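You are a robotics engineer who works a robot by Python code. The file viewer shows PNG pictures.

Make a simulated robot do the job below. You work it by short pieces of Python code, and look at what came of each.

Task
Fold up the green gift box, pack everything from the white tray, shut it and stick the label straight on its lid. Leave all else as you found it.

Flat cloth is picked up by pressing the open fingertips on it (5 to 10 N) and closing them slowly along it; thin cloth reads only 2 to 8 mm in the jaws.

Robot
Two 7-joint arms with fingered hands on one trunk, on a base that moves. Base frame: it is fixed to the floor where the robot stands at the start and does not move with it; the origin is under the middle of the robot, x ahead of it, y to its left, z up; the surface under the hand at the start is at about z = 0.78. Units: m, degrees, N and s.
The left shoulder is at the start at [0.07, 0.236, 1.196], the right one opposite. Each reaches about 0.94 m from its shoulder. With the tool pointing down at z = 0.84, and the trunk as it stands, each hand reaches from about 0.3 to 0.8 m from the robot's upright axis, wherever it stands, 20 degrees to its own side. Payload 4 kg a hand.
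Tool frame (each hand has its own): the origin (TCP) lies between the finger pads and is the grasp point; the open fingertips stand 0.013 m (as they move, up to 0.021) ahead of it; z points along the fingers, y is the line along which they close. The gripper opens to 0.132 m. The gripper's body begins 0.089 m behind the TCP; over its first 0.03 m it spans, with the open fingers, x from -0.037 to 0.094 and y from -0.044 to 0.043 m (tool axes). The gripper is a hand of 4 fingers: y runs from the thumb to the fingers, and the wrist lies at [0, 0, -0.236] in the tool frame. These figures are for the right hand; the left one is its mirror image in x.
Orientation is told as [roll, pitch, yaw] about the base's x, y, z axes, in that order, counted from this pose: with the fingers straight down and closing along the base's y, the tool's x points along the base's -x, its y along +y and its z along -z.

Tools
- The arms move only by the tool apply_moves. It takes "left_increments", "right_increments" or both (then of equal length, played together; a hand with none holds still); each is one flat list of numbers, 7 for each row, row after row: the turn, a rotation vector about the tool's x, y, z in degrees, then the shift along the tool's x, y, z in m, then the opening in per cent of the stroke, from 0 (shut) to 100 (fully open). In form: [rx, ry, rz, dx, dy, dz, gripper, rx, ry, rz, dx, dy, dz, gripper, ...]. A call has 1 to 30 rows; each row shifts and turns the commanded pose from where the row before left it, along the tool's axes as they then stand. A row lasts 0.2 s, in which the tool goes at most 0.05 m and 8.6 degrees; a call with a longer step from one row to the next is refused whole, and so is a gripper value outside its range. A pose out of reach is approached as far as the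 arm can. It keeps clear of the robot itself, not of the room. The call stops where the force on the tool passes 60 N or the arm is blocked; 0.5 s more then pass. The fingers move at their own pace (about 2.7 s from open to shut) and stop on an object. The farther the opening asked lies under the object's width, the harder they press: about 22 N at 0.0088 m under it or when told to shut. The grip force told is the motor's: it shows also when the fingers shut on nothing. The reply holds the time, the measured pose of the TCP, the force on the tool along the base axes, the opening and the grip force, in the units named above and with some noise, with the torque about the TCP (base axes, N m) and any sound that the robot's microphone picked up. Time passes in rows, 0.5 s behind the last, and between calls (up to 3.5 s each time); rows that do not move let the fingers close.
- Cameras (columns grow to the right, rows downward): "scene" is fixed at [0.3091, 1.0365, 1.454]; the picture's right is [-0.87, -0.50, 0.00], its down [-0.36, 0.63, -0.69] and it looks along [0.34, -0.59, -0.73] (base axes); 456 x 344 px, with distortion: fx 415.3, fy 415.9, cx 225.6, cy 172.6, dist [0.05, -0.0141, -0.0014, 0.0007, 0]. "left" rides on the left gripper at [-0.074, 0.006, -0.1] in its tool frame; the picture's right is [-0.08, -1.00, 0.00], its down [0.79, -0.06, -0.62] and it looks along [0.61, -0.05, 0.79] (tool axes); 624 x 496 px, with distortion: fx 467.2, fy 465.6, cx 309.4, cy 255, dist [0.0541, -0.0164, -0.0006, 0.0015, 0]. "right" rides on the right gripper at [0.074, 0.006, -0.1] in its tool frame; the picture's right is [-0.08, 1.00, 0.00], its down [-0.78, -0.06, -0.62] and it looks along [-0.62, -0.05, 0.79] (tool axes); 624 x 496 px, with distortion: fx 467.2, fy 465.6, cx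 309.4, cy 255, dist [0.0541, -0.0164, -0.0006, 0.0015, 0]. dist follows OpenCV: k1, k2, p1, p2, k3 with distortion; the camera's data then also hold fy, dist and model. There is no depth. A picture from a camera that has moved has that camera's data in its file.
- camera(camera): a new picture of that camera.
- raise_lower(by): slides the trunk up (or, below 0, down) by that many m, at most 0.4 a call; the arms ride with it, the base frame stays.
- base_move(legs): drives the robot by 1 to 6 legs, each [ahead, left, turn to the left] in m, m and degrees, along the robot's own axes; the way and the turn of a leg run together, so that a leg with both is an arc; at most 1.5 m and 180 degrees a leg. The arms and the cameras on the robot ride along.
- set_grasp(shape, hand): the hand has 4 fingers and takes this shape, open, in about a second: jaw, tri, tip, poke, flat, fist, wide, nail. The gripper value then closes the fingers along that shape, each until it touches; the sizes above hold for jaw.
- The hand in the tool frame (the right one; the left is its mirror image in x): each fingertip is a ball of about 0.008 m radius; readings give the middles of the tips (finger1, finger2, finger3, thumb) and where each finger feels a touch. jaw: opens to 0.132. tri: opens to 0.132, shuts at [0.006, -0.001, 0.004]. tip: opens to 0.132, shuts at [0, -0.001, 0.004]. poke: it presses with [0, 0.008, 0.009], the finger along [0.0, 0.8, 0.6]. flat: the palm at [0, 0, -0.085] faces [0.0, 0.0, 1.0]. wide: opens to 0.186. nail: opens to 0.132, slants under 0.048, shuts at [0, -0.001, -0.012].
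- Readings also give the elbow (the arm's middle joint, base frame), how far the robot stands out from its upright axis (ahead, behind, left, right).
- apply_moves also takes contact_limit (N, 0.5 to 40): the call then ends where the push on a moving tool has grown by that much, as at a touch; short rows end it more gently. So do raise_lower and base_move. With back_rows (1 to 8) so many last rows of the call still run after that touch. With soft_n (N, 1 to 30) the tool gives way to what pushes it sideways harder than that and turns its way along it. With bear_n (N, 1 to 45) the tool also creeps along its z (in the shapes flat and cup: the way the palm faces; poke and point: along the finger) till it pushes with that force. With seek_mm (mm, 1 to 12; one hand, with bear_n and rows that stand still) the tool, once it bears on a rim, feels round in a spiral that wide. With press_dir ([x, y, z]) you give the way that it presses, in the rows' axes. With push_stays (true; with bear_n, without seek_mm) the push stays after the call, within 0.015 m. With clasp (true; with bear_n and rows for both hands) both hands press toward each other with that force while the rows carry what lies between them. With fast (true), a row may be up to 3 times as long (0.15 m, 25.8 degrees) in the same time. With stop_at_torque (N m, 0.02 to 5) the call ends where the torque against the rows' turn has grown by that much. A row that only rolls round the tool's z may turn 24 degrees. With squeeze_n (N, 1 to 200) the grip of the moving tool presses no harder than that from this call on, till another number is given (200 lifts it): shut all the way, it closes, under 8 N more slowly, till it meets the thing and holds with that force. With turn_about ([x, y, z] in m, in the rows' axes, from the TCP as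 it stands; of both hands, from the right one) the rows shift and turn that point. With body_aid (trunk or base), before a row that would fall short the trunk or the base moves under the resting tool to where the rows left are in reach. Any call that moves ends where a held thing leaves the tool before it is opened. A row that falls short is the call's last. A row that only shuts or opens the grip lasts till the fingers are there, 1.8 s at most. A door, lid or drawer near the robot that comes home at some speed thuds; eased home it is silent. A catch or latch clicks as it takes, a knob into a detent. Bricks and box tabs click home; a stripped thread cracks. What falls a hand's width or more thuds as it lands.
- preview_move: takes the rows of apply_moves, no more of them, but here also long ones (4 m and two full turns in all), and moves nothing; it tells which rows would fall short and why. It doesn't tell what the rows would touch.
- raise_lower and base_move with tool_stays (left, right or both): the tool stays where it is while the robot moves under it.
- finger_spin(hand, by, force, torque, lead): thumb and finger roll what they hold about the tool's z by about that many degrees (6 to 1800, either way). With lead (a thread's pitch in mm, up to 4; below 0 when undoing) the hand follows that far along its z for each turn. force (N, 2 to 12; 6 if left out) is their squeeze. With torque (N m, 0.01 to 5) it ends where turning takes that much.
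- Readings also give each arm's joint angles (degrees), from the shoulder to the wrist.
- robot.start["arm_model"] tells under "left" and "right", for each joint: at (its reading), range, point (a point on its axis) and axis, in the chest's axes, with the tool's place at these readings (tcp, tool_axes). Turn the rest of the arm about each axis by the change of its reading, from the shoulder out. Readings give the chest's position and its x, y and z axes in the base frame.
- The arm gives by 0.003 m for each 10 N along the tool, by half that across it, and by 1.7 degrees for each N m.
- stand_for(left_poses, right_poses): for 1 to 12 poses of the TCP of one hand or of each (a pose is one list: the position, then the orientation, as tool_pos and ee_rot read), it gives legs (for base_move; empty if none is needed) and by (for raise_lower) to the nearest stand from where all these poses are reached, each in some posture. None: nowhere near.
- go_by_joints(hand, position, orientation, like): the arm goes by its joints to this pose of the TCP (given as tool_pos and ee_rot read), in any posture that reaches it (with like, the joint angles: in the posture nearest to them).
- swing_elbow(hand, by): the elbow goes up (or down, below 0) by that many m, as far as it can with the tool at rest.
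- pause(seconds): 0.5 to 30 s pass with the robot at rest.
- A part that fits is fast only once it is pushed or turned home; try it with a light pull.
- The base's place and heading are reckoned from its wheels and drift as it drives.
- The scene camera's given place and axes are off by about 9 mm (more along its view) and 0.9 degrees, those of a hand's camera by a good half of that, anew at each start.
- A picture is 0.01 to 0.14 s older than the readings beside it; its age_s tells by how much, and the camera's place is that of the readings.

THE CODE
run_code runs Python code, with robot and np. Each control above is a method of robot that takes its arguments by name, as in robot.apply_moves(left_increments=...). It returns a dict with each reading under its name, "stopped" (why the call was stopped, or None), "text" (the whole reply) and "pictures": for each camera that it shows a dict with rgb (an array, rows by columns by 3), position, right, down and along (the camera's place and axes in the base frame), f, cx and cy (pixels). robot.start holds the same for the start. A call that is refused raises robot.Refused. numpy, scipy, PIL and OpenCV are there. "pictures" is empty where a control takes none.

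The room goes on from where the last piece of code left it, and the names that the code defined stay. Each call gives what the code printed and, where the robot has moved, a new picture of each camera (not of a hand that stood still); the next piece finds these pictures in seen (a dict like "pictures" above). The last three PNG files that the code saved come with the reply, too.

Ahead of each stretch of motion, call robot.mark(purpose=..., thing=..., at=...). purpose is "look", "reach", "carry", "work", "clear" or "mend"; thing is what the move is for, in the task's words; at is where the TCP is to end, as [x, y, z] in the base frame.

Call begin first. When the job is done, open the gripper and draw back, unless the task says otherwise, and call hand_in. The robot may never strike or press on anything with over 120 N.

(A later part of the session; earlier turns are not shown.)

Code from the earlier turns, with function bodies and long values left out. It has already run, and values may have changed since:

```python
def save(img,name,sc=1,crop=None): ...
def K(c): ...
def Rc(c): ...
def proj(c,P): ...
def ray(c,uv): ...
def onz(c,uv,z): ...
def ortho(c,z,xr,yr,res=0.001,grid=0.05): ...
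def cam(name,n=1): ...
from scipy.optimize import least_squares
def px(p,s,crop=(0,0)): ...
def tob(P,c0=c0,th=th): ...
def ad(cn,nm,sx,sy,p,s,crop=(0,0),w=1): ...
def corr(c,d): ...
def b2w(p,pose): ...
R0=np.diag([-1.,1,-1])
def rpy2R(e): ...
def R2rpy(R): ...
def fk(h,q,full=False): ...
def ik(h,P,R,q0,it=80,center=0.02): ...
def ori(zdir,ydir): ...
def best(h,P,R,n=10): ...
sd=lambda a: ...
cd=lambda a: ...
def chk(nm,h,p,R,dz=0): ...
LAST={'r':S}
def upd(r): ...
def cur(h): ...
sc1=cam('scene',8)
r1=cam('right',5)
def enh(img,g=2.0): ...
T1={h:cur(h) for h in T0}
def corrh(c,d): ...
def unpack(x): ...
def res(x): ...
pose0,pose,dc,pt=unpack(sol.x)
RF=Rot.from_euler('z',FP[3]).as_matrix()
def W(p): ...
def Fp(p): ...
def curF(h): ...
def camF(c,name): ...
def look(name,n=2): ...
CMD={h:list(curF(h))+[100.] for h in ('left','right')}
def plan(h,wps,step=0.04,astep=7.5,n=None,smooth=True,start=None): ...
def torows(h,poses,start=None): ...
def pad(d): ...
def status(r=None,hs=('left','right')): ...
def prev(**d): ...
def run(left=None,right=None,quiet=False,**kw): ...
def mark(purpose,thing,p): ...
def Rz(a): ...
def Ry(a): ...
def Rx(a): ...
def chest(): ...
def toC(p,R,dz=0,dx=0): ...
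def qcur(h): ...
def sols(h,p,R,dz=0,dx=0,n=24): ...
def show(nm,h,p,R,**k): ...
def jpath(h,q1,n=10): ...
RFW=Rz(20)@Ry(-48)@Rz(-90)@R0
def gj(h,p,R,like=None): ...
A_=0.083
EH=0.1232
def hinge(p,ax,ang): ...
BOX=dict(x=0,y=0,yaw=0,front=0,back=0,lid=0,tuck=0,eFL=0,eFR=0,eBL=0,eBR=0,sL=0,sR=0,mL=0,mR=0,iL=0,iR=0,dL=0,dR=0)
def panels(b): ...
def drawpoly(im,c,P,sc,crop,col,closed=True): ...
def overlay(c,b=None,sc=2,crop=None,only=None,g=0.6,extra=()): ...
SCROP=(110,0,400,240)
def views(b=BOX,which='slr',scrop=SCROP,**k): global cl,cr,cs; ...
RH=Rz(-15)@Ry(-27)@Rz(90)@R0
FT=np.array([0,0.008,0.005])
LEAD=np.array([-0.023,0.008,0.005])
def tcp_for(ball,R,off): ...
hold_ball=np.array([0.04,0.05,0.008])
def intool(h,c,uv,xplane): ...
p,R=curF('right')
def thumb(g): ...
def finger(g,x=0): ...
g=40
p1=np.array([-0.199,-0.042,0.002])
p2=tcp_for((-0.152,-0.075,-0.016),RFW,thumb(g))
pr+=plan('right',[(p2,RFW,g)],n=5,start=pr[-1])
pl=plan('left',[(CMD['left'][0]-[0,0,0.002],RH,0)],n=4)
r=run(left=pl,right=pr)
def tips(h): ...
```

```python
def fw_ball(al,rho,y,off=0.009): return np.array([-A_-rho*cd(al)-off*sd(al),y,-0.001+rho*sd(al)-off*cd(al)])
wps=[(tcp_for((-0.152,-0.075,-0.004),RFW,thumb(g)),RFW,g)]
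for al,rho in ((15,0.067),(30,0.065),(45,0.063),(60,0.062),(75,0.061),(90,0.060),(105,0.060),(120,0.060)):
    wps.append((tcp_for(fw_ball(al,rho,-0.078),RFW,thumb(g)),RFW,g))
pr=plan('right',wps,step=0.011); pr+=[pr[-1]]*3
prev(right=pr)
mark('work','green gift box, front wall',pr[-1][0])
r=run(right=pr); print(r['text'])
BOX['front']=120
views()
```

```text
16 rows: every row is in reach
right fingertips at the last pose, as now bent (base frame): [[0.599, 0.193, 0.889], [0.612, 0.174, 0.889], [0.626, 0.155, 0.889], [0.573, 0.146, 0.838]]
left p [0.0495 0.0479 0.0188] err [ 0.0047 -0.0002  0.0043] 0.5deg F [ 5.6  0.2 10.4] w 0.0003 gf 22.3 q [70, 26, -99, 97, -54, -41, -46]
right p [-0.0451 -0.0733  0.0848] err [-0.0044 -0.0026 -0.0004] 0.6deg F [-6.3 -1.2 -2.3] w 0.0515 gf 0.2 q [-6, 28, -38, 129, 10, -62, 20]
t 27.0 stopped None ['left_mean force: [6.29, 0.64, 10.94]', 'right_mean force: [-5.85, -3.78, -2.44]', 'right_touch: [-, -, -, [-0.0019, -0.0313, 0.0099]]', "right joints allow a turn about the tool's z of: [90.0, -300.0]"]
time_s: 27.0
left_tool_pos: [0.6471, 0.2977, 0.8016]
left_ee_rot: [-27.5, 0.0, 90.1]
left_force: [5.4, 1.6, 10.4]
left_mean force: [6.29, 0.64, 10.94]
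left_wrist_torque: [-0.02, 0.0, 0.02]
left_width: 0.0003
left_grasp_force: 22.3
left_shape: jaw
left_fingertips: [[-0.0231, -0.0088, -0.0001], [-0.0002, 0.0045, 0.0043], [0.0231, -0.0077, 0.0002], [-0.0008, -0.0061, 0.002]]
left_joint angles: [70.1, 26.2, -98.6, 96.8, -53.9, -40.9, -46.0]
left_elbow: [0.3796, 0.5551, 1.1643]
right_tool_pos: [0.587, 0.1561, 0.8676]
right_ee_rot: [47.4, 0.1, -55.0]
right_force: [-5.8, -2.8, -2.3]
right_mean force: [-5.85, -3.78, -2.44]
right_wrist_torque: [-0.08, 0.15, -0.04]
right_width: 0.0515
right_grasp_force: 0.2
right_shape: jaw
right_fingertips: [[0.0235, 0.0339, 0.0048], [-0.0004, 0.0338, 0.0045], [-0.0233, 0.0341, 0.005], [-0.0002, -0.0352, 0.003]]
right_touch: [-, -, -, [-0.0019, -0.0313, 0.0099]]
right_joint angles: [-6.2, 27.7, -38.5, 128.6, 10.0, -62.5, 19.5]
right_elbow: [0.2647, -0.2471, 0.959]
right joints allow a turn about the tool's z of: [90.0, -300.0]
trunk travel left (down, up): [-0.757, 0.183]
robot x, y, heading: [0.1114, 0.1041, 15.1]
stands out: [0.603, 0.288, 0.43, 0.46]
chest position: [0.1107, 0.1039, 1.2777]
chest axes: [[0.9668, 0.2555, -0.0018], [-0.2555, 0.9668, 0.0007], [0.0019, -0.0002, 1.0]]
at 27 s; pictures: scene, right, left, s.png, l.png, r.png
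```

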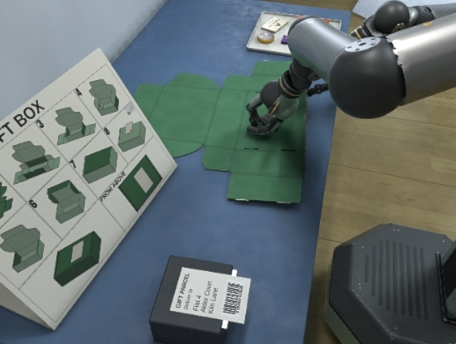

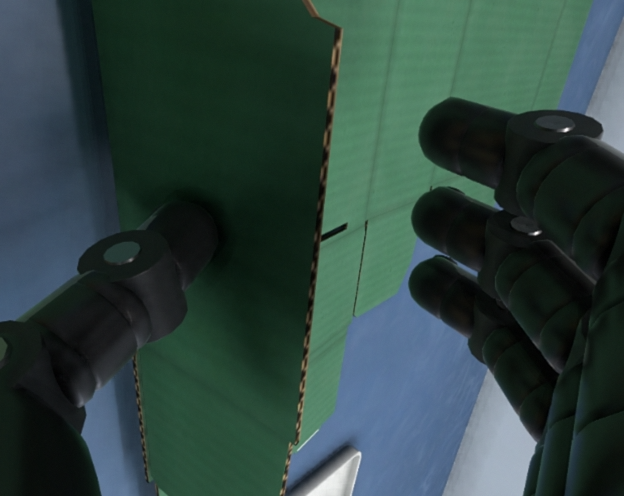

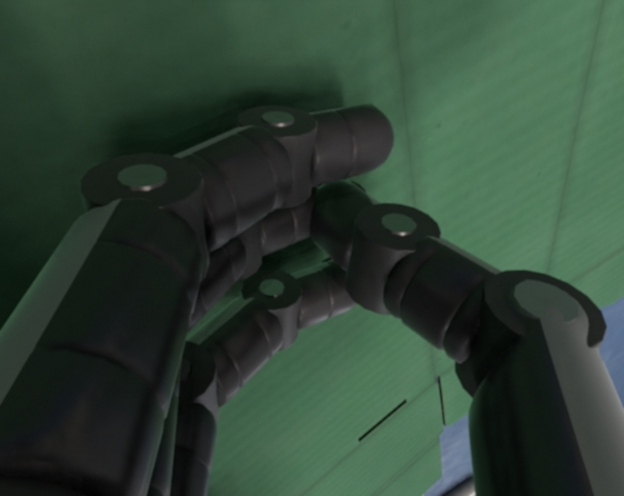

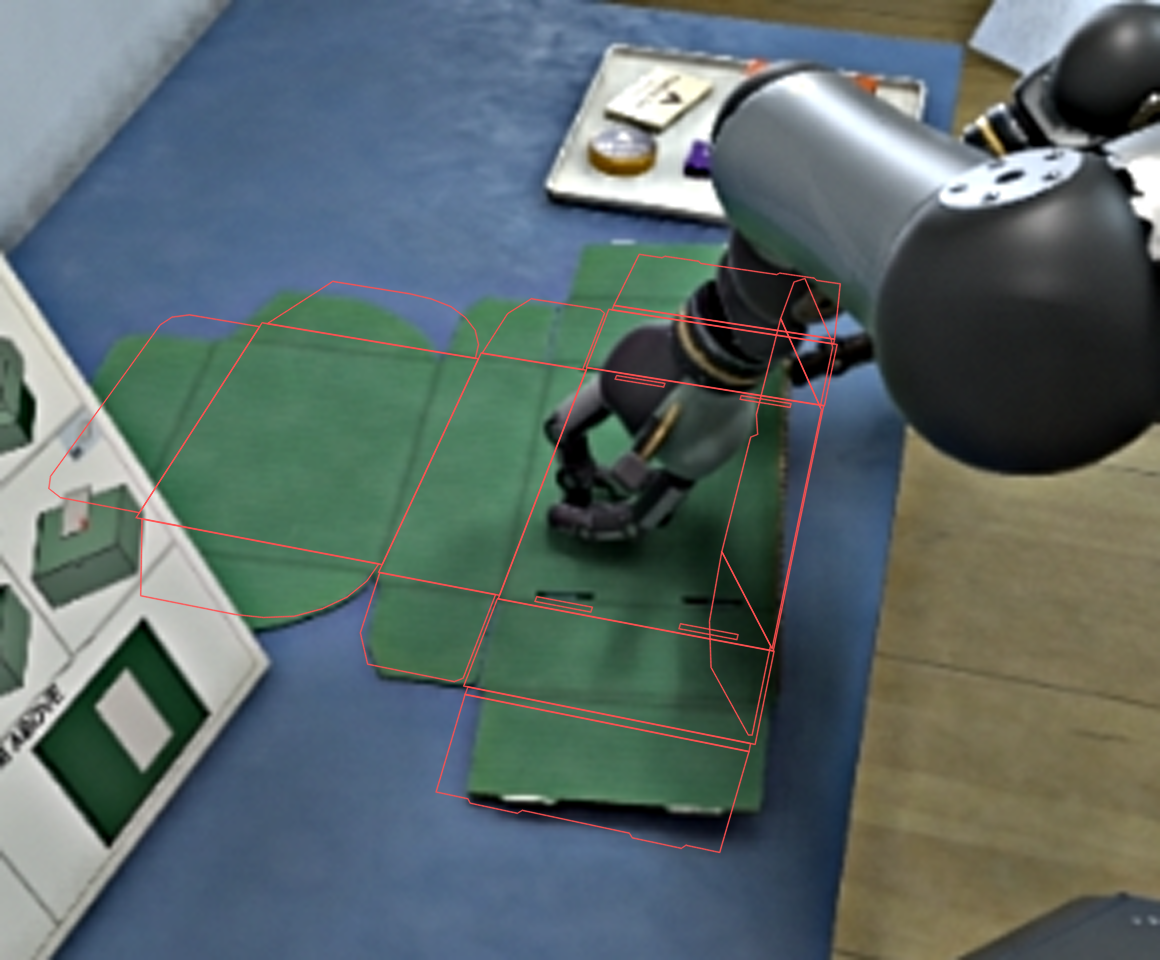

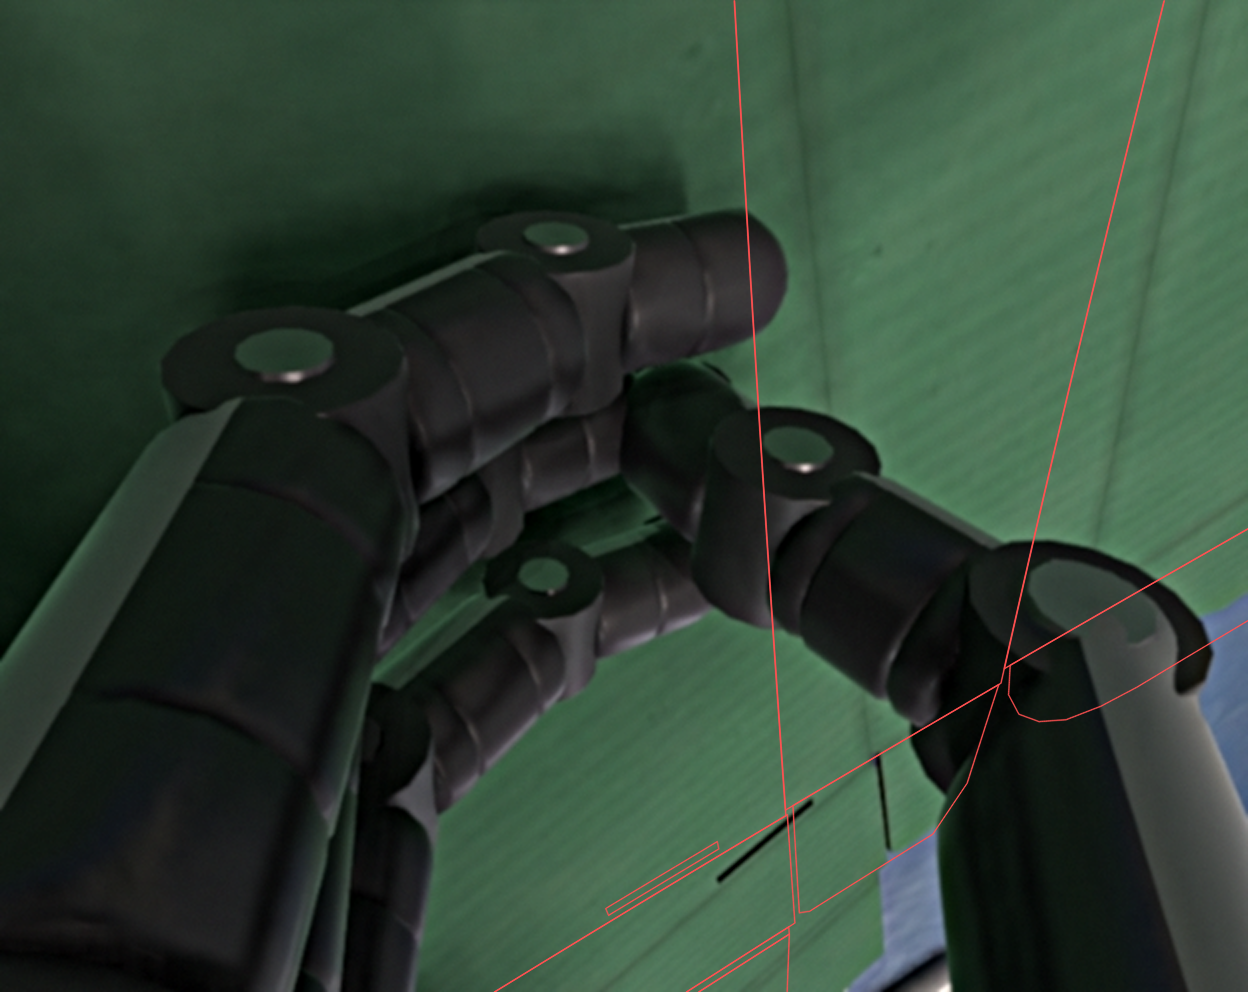

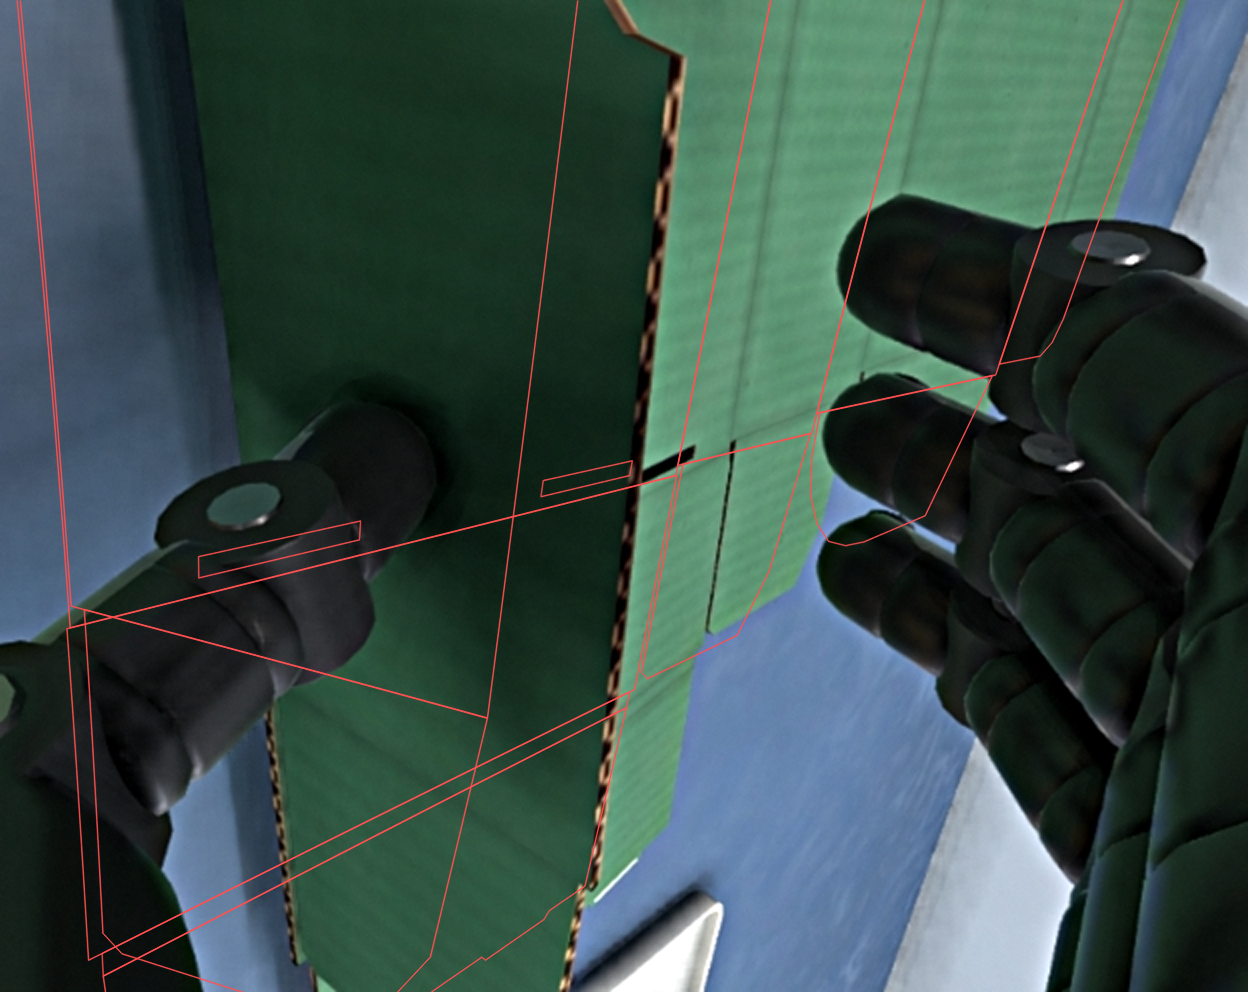

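```python
BOX.update(z=0,pitch=0,roll=0)
_pan=panels
def panels(b):
    out=_pan(dict(b,x=0,y=0,yaw=0))
    T=np.eye(4); T[:3,:3]=Rz(b['yaw'])@Ry(b['pitch'])@Rx(b['roll']); T[:3,3]=b['x'],b['y'],b['z']
    return {n:(T@v if n[0]=='T' else v@T[:3,:3].T+T[:3,3]) for n,v in out.items()}
def pp(pn,name,xy): return (pn['T'+name]@np.array([xy[0],xy[1],xy[2] if len(xy)>2 else 0,1]))[:3]
def fit(O,free,b=None,prior={},verbose=True):
    """O: (cam,panel,flat point | pair of flat points (edge),pixel)"""
    b=dict(b or BOX); sc_=np.array([0.001 if k in 'xyz' else 0.5 for k in free])
    def rs(x):
        bb=dict(b,**dict(zip(free,x))); pn=panels(bb); r=[]
        for c,name,xy,uv in O:
            if np.ndim(xy[0])==0: r+=list(proj(c,pp(pn,name,xy))-uv)
            else:
                a,e=pp(pn,name,xy[0]),pp(pn,name,xy[1]); n=np.cross(a-c['position'],e-c['position']); n/=np.linalg.norm(n)
                r+=[float(ray(c,uv)[0]@n)*c['f'],0]
        for k,(m,s) in prior.items(): r.append((bb[k]-m)/s)
        return np.array(r)
    s=least_squares(rs,[b[k] for k in free],x_scale=sc_,loss='soft_l1',f_scale=2)
    b.update({k:float(v) for k,v in zip(free,s.x)})
    if verbose: print({k:round(b[k],4 if k in 'xyz' else 1) for k in free},'res',np.hypot(s.fun[0:2*len(O):2],s.fun[1:2*len(O):2]).round(1))
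    return b
h2=lambda p:px(p,2); s4=lambda p:px(p,4,SCROP[:2])
O=[(cr,'front',(-0.160,-0.0125),h2((685,58))),(cr,'front',(-0.160,-EH),h2((595,888))),(cr,'front',((-A_,0,-0.002),(-A_,-0.1,-0.002)),h2((183,0))),(cr,'front',((-A_,0,-0.002),(-A_,-0.1,-0.002)),h2((237,430))),
(cr,'base',(0.0843,-EH),h2((734,441))),(cr,'sR',(0.0843,-0.2),h2((709,632))),(cr,'base',(0.0611,-0.1205),h2((695,452))),
(cl,'base',(0.0267,-0.1205),h2((719,880))),(cl,'base',(0.0611,-0.1205),h2((811,801))),(cl,'base',(0.0843,-EH),h2((878,755))),(cl,'sR',(0.0843,-0.2),h2((888,849))),
(cs,'iL',(0.0767,0.2858),s4((469,794))),(cs,'iL',(-0.0767,0.2858),s4((760,809))),(cs,'iR',(0.0767,-0.2858),s4((584,244))),
(cs,'base',(0.0611,0.1205),s4((537,595))),(cs,'base',(0.0267,0.1205),s4((593,596))),(cs,'base',(-0.0267,0.1205),s4((684,600))),(cs,'base',(-0.0611,0.1205),s4((741,601))),
(cs,'eBL',(0.1417,0.202),s4((378,674))),(cs,'lid',(0.322,-0.113),s4((215,341))),(cs,'dR',(0.2904,-0.1832),s4((288,291)))]
BOX=fit(O,['x','y','z','yaw','pitch','roll','front','back','sL','sR'],prior={'sL':(0,3),'sR':(0,3)})
save(overlay(cs,BOX,4,SCROP),'s.png'); save(overlay(cr,BOX,2),'r.png')
print(tips('right'),tips('left'))
```

```text
{'x': 0.0138, 'y': -0.0045, 'z': 0.0098, 'yaw': 6.5, 'pitch': 5.4, 'roll': 0.1, 'front': 90.6, 'back': 5.5, 'sL': 1.4, 'sR': -0.3} res [1.6 1.1 3.1 2.7 3.6 1.1 3.2 5.4 2.  3.4 4.8 0.3 0.6 1.4 0.3 0.4 0.4 0.6
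 0.5 0.6 2.4]
[[-0.0283 -0.0422  0.1065]
 [-0.0204 -0.0648  0.1066]
 [-0.012  -0.0861  0.1065]
 [-0.0654 -0.0809  0.0568]] [[0.0629 0.0683 0.0229]
 [0.0476 0.0486 0.0129]
 [0.0503 0.0238 0.0222]
 [0.0558 0.0471 0.0198]]
at 27 s; pictures: s.png, r.png
```

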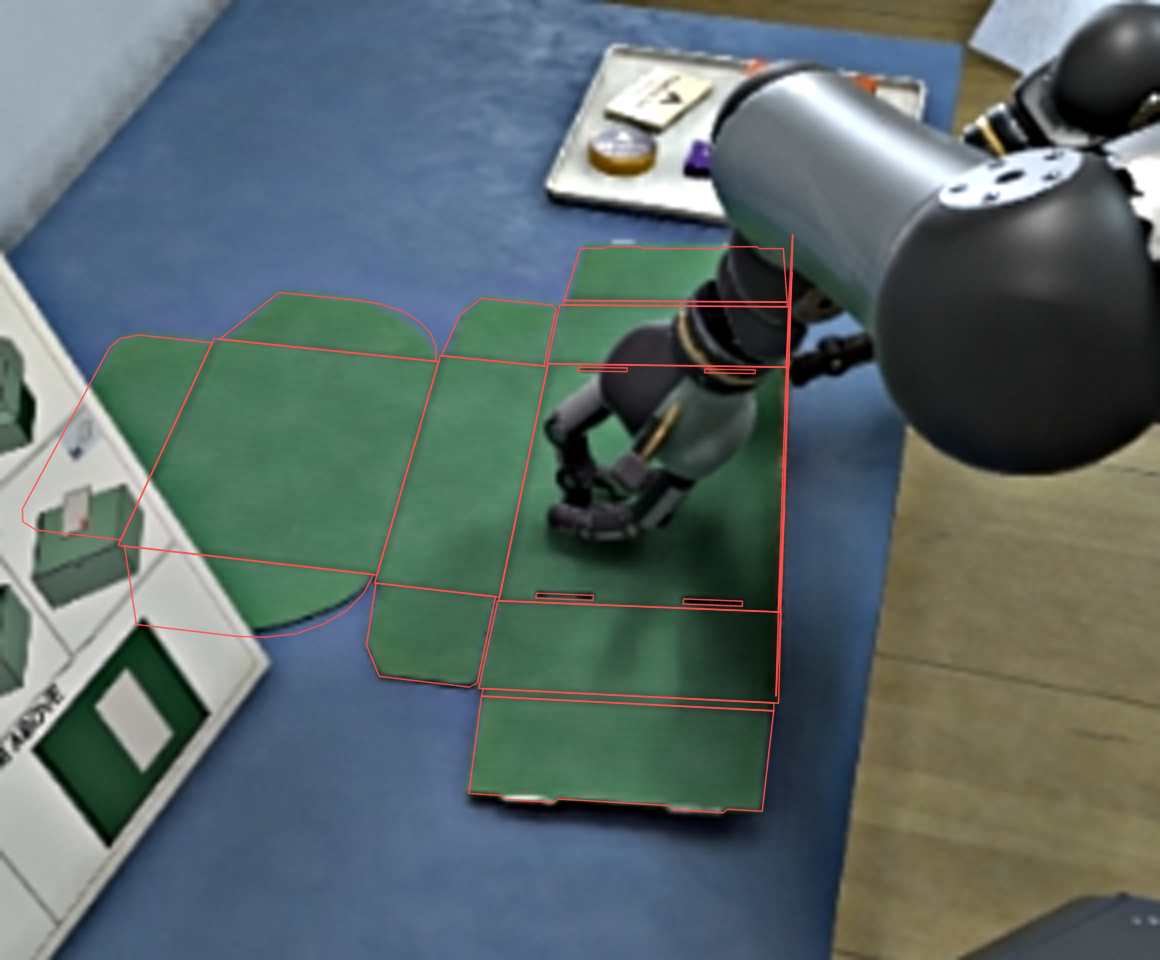

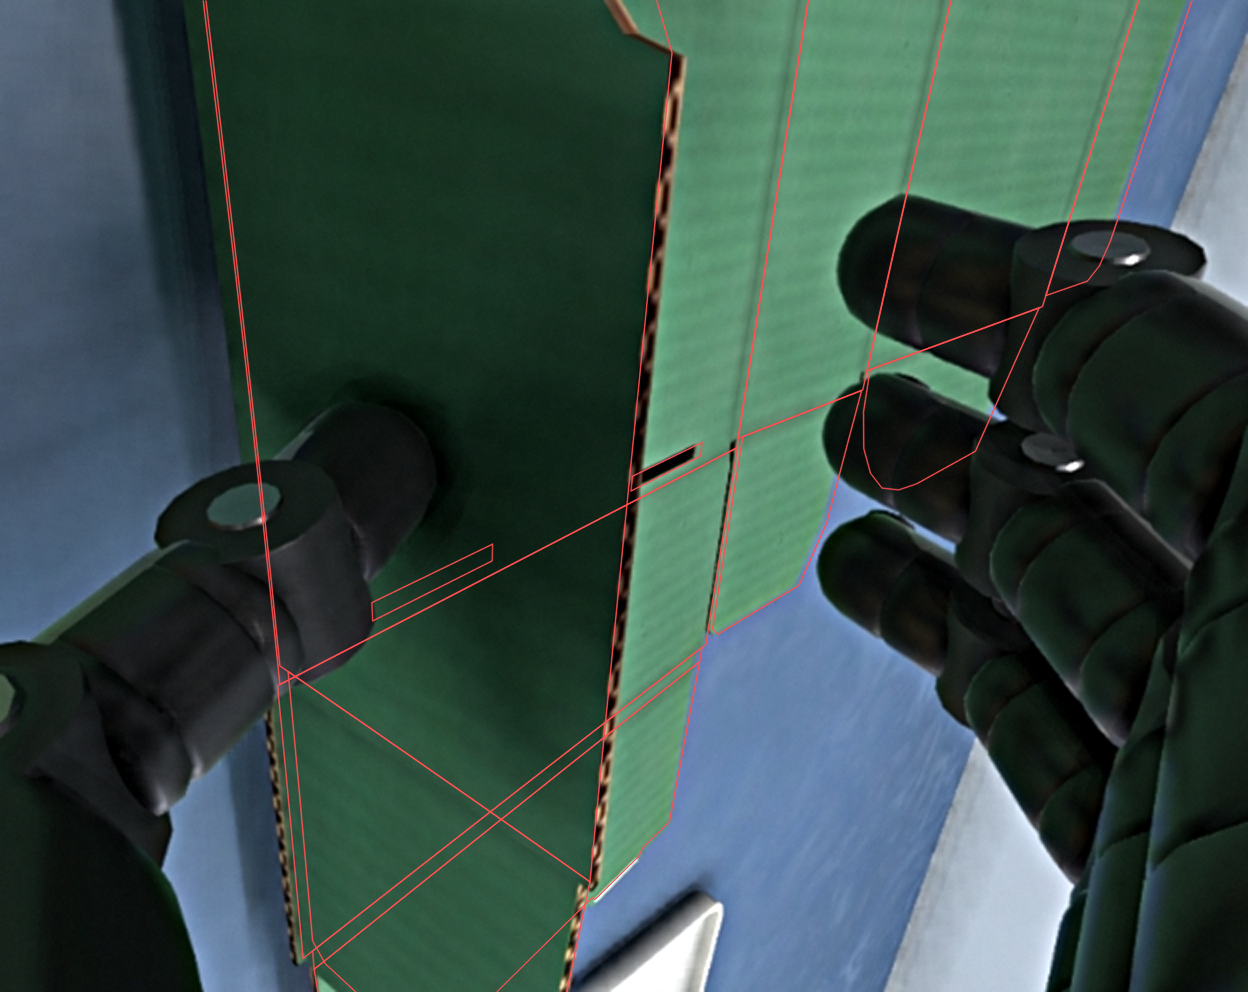

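```python
pr=plan('right',[(CMD['right'][0]+[-0.020,0,0.002],RFW,g)],n=4); pr+=[pr[-1]]*4
mark('clear','green gift box, front wall',pr[-1][0])
r=run(right=pr); print(tips('right'),tips('left'))
BOX.update(z=0,pitch=0,roll=0,back=0,sL=0,sR=0,x=0.008,front=85)
views()
```

```text
left p [0.0469 0.0476 0.0157] err [ 0.0021 -0.0006  0.0012] 0.3deg F [ 2.5 -1.7  7.1] w 0.0003 gf 22.1 q [70, 26, -99, 97, -54, -41, -46]
right p [-0.0607 -0.0724  0.0866] err [-0.     -0.0017 -0.0006] 0.4deg F [-1.9  0.6 -1.3] w 0.0521 gf 0.0 q [-7, 30, -43, 131, 19, -62, 15]
t 28.7 stopped None ['left_mean force: [2.71, -0.52, 6.1]', 'right_mean force: [-1.85, -0.56, -1.23]', 'right_touch: [-, -, -, [-0.0024, -0.0291, 0.0076]]', "right joints allow a turn about the tool's z of: [100.0, -300.0]"]
[[-0.044  -0.0414  0.1086]
 [-0.0361 -0.0639  0.1086]
 [-0.0277 -0.0853  0.1084]
 [-0.0804 -0.0796  0.057 ]] [[0.0603 0.0679 0.0198]
 [0.0443 0.0489 0.0076]
 [0.0478 0.0235 0.019 ]
 [0.0514 0.0468 0.016 ]]
at 29 s; pictures: scene, right, left, s.png, l.png, r.png
```

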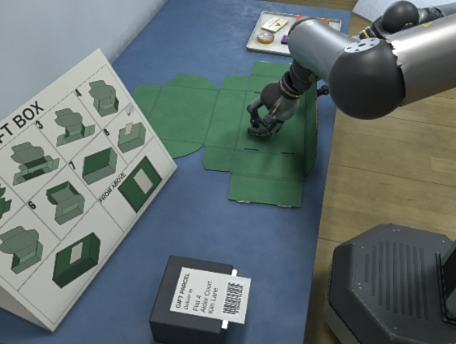

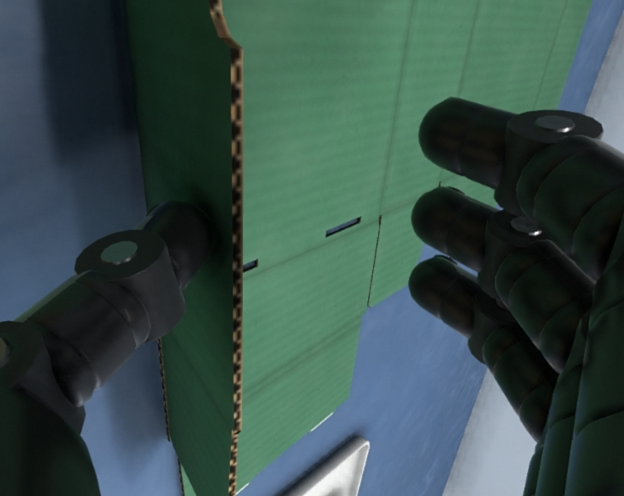

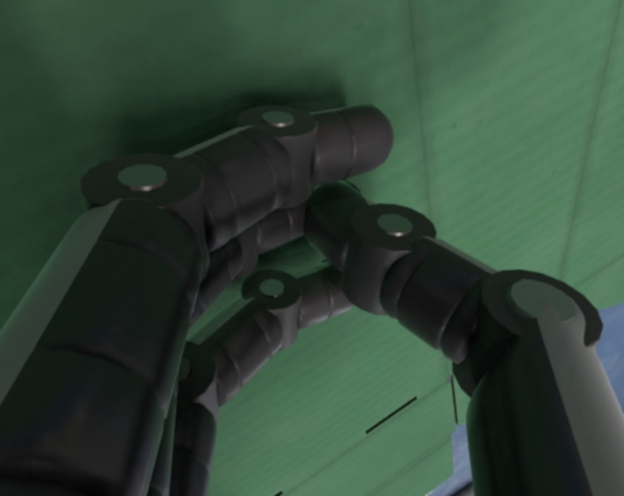

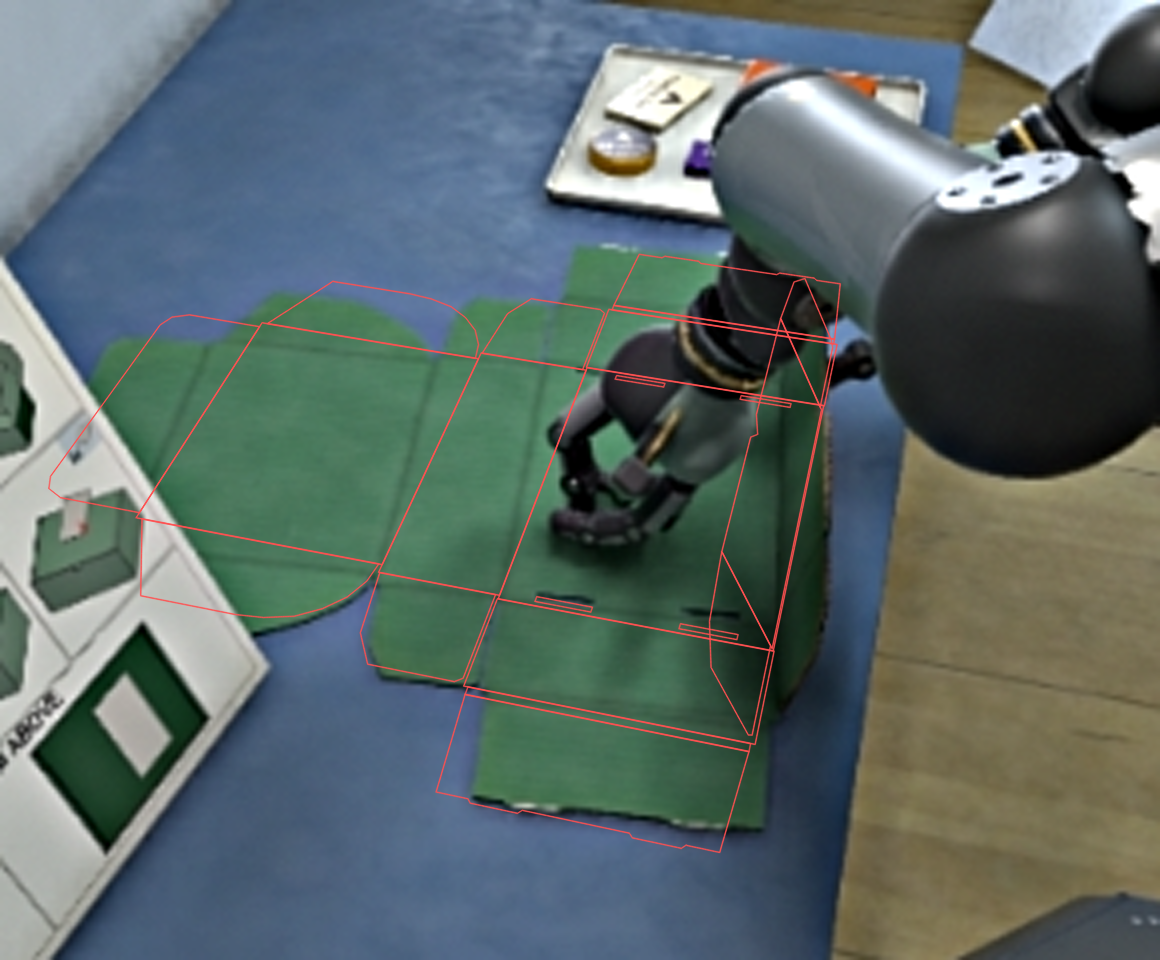

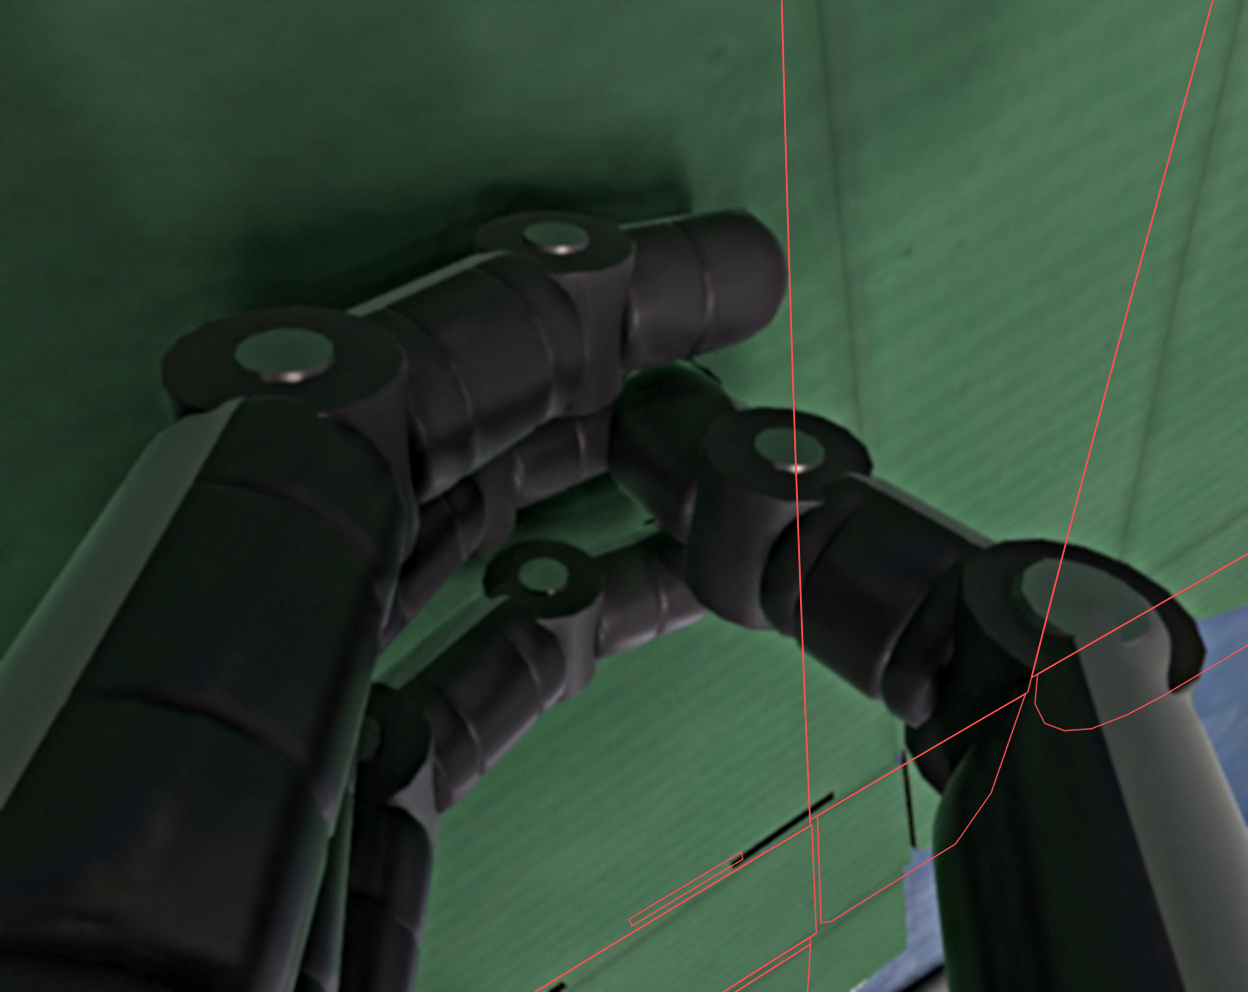

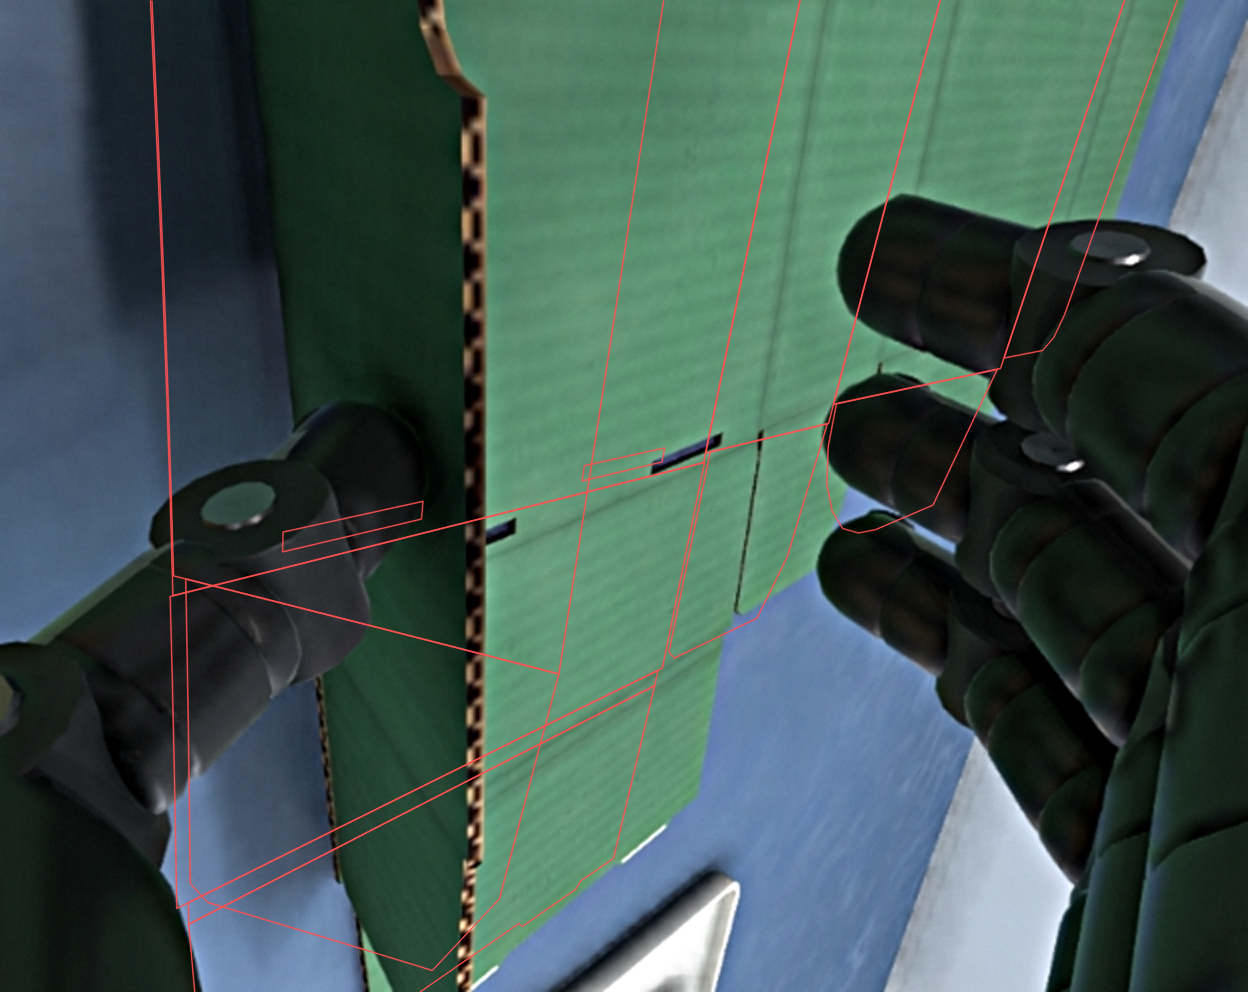

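```python
def views(b='cur',which='slr',scrop=SCROP,**k):
    global cs,cl,cr
    if isinstance(b,str): b=BOX
    if 's' in which: cs=look('scene',4); save(overlay(cs,b,4,scrop,**k),'s.png')
    if 'l' in which: cl=look('left',2); save(overlay(cl,b,2,**k),'l.png')
    if 'r' in which: cr=look('right',2); save(overlay(cr,b,2,**k),'r.png')
O=[(cr,'front',(-0.160,-0.0125),h2((485,98))),(cr,'front',(-0.160,-EH),h2((482,862))),(cr,'front',((-A_,0,-0.002),(-A_,-0.1,-0.002)),h2((250,0))),(cr,'front',((-A_,0,-0.002),(-A_,-0.1,-0.002)),h2((293,415))),
(cr,'base',(0.0843,-EH),h2((761,432))),(cr,'sR',(0.0843,-0.2),h2((737,612))),(cr,'base',(0.0611,-0.1205),h2((721,439))),(cr,'base',(0.0267,-0.1205),h2((652,468))),(cr,'base',(-0.0267,-0.1205),h2((516,526))),(cr,'iR',(0.0767,-0.2858),h2((698,797))),
(cl,'base',(0.0267,-0.1205),h2((733,865))),(cl,'base',(0.0611,-0.1205),h2((833,795))),(cl,'base',(0.0843,-EH),h2((903,752))),(cl,'sR',(0.0843,-0.2),h2((914,846))),
(cs,'iL',(0.0767,0.2858),s4((473,797))),(cs,'iL',(-0.0767,0.2858),s4((763,828))),(cs,'iR',(0.0767,-0.2858),s4((574,247))),
(cs,'base',(0.0611,0.1205),s4((539,597))),(cs,'base',(-0.0267,0.1205),s4((684,610))),(cs,'base',(-0.0611,0.1205),s4((739,616))),
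(cs,'eBL',(0.1417,0.202),s4((378,675))),(cs,'lid',(0.322,-0.113),s4((208,344))),(cs,'dR',(0.2904,-0.1832),s4((279,294)))]
BOX=fit(O,['x','y','yaw','front'])
def B2F(p,b=None):
    b=b or BOX; return np.asarray(p,float)@Rz(b['yaw']).T+[b['x'],b['y'],0]
wps=[(tcp_for(B2F(fw_ball(al,rho,y)),RFW,thumb(g)),RFW,g) for al,rho,y in ((60,0.062,-0.08),(45,0.064,-0.09))]
pr=plan('right',wps,step=0.012); pr+=[pr[-1]]*4
mark('clear','green gift box, front wall',pr[-1][0])
r=run(right=pr); print(tips('right'))
views(dict(BOX,front=50),'sr')
```

```text
{'x': 0.0155, 'y': -0.0074, 'yaw': 7.1, 'front': 76.8} res [2.2 6.7 0.3 0.9 2.3 2.2 1.  0.7 2.  1.8 2.3 1.8 2.9 7.2 0.6 1.2 0.1 0.9
 1.  0.7 0.8 0.2 1.4]
left p [0.0466 0.0477 0.0155] err [ 0.0018 -0.0005  0.001 ] 0.3deg F [ 1.1 -0.3  5.7] w 0.0003 gf 21.8 q [70, 26, -99, 97, -54, -41, -46]
right p [-0.0869 -0.1073  0.0669] err [-0.0002 -0.0012 -0.0007] 0.2deg F [ 0.5 -0.9 -0.2] w 0.0523 gf 0.0 q [-14, 37, -39, 133, 15, -55, 20]
t 30.6 stopped None ['left_mean force: [1.94, -0.15, 6.0]', 'right_mean force: [-0.05, -0.24, -0.04]', "right joints allow a turn about the tool's z of: [170.0, -220.0]"]
[[-0.0702 -0.0763  0.0889]
 [-0.0623 -0.0989  0.0889]
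 [-0.054  -0.1202  0.0887]
 [-0.1071 -0.1154  0.0379]]
at 31 s; pictures: scene, right, s.png, r.png
```

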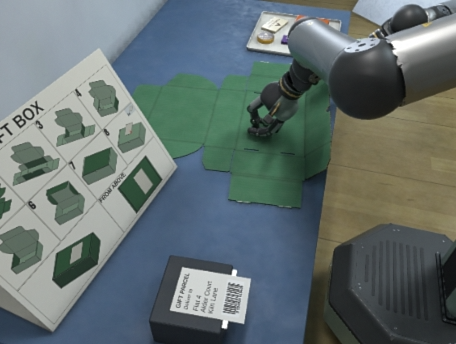

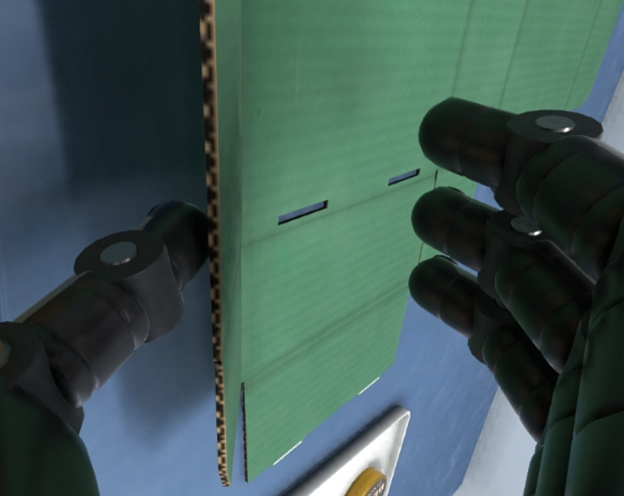

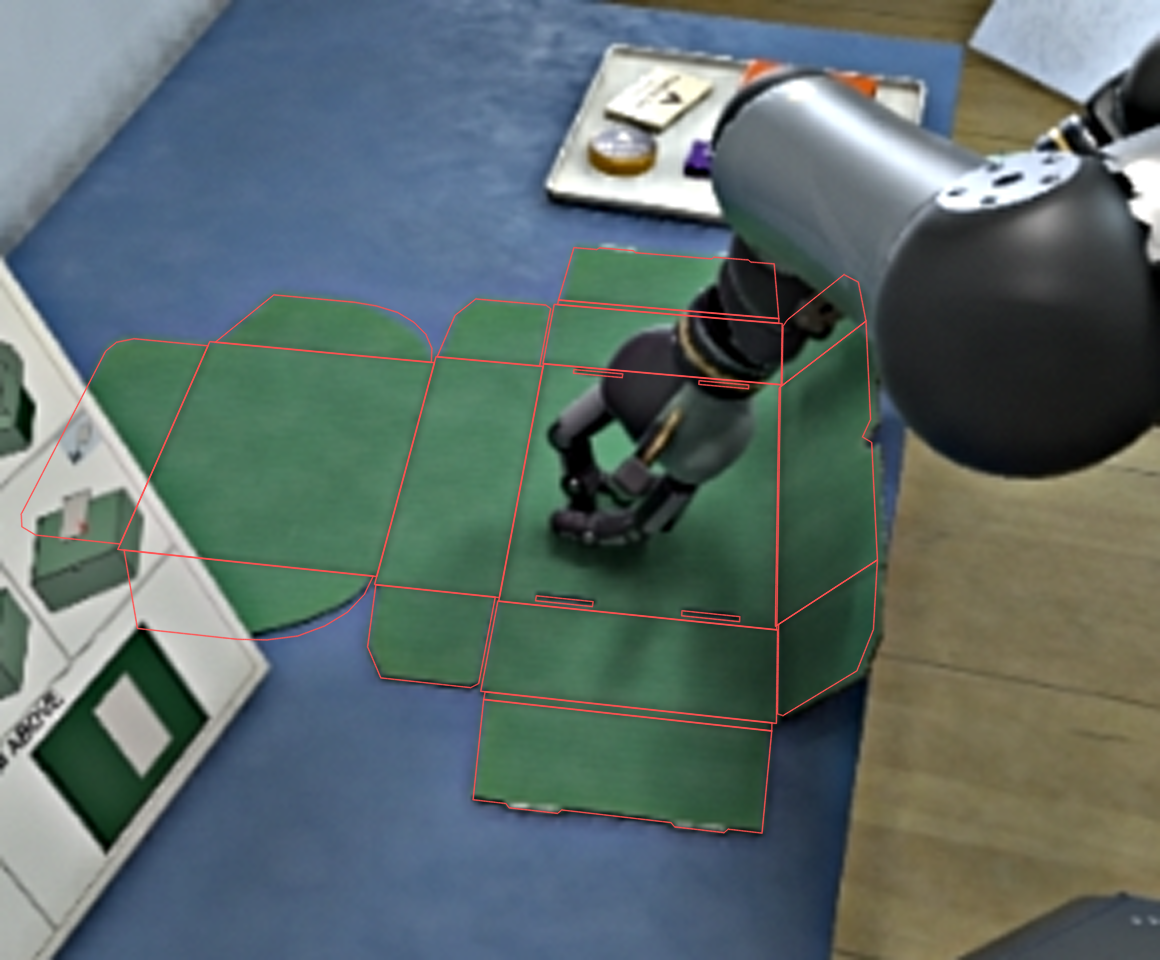

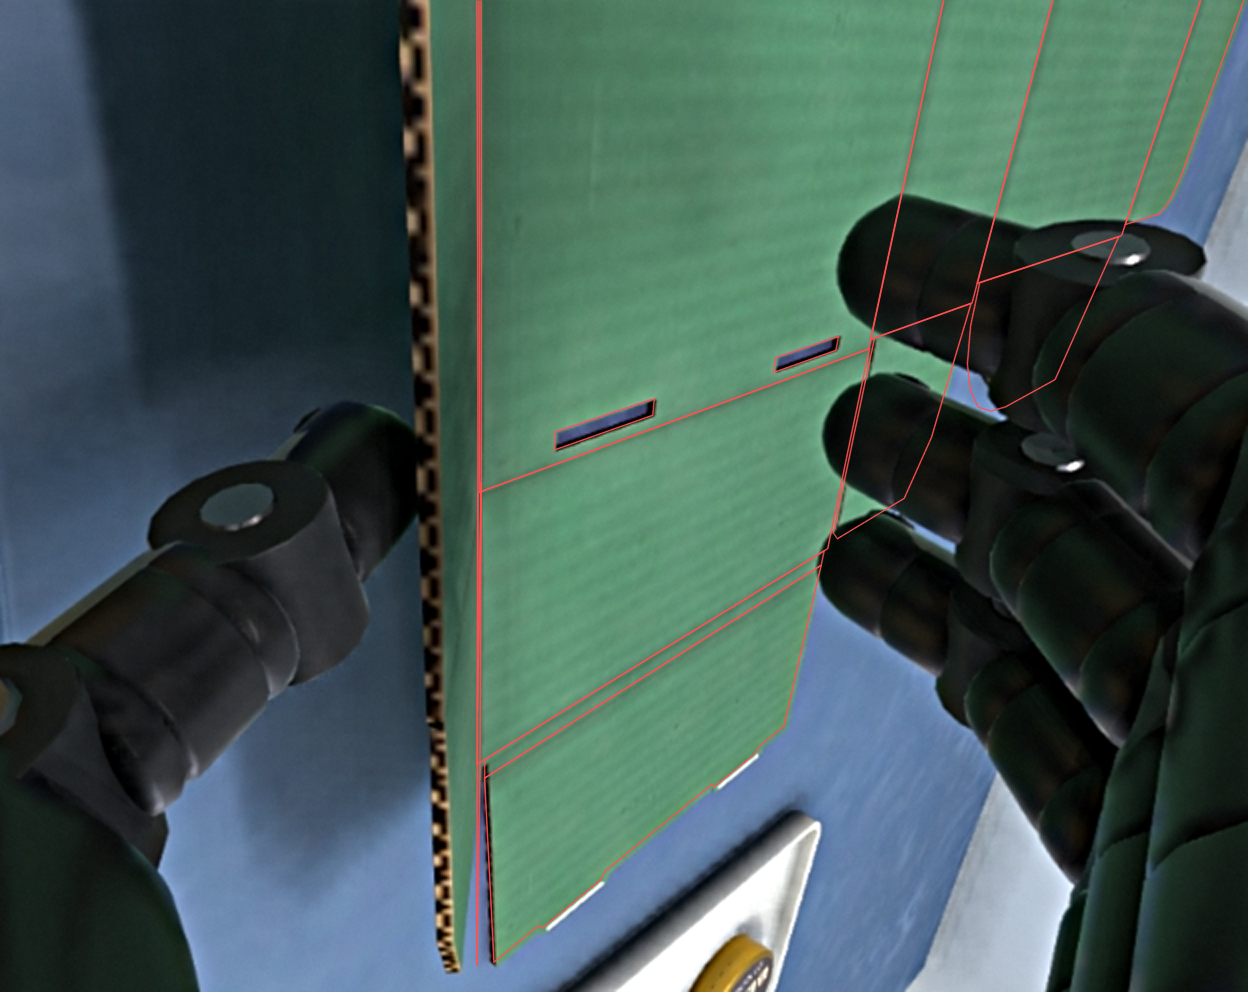

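```python
BOX=fit([(cr,'front',((-0.160,-0.02),(-0.160,-0.12)),h2((429,0))),(cr,'front',((-0.160,-0.02),(-0.160,-0.12)),h2((443,700)))],['front'])
print('40%: finger DIP',intool('right',cr,[(555,123)],0.033),'mid',intool('right',cr,[(526,225)],0.010),'thumb',intool('right',cr,[(118,253),(-3,350)],0.011))
def intool0(c,T,uv,xp):
    c=corrh(c,dc['r']); o=T[1].T@(c['position']-T[0]); d=ray(c,uv)@T[1]; return (o+d*((xp-o[0])/d[:,0])[:,None]).round(4)
print('100% thumb DIP',intool0(r1,T1['right'],[(-2,255),(-20,355)],0.011),'tip',intool0(r1,T1['right'],[(37,243)],0.0))
print('tips40',intool('right',cr,[(449,133)],0.0233),intool('right',cr,[(183,228)],0.0))
# hand body from the scene picture taken after the drive
c=camF(sc1,'scene'); pL,RL=Fp(T1['left'][0]),RF.T@T1['left'][1]
def toolpl(uv,yp):
    o=RL.T@(c['position']-pL); d=ray(c,px(uv,3))@RL; return (o+d*((yp-o[1])/d[:,1])[:,None]).round(3)
print('cam',toolpl([(543,405),(572,370),(600,400),(580,432)],0.012)); print('box',toolpl([(835,412),(878,415),(868,482),(838,478)],0.01))
print('palm',toolpl([(664,480),(835,490),(690,395),(830,395),(695,340),(838,330),(672,190),(875,190)],0.0))
print('mcp',toolpl([(727,530)],0.04),'pip',toolpl([(716,622)],0.07),'dip',toolpl([(709,690)],0.08))
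```

```text
{'front': 46.6} res [0.4 0.5]
40%: finger DIP [[ 0.033   0.0477 -0.0159]] mid [[ 0.01    0.0474 -0.0154]] thumb [[ 0.011  -0.0417 -0.0189]
 [ 0.011  -0.0537 -0.0459]]
100% thumb DIP [[ 0.011  -0.0685 -0.0174]
 [ 0.011  -0.0551 -0.0467]] tip [[ 0.     -0.0745  0.0028]]
tips40 [[0.0233 0.0343 0.0051]] [[ 0.     -0.0358  0.0065]]
cam [[-0.098  0.012 -0.116]
 [-0.083  0.012 -0.139]
 [-0.071  0.012 -0.125]
 [-0.081  0.012 -0.104]]
box [[ 0.034  0.01  -0.141]
 [ 0.052  0.01  -0.144]
 [ 0.052  0.01  -0.105]
 [ 0.039  0.01  -0.104]]
palm [[-0.044 -0.    -0.072]
 [ 0.037  0.    -0.087]
 [-0.032 -0.    -0.127]
 [ 0.03  -0.    -0.142]
 [-0.031  0.    -0.158]
 [ 0.029 -0.    -0.176]
 [-0.042  0.    -0.228]
 [ 0.036  0.    -0.241]]
mcp [[-0.004  0.04  -0.089]] pip [[-0.001  0.07  -0.061]] dip [[-0.     0.08  -0.025]]
at 31 s; pictures: none, as the robot has not moved
```

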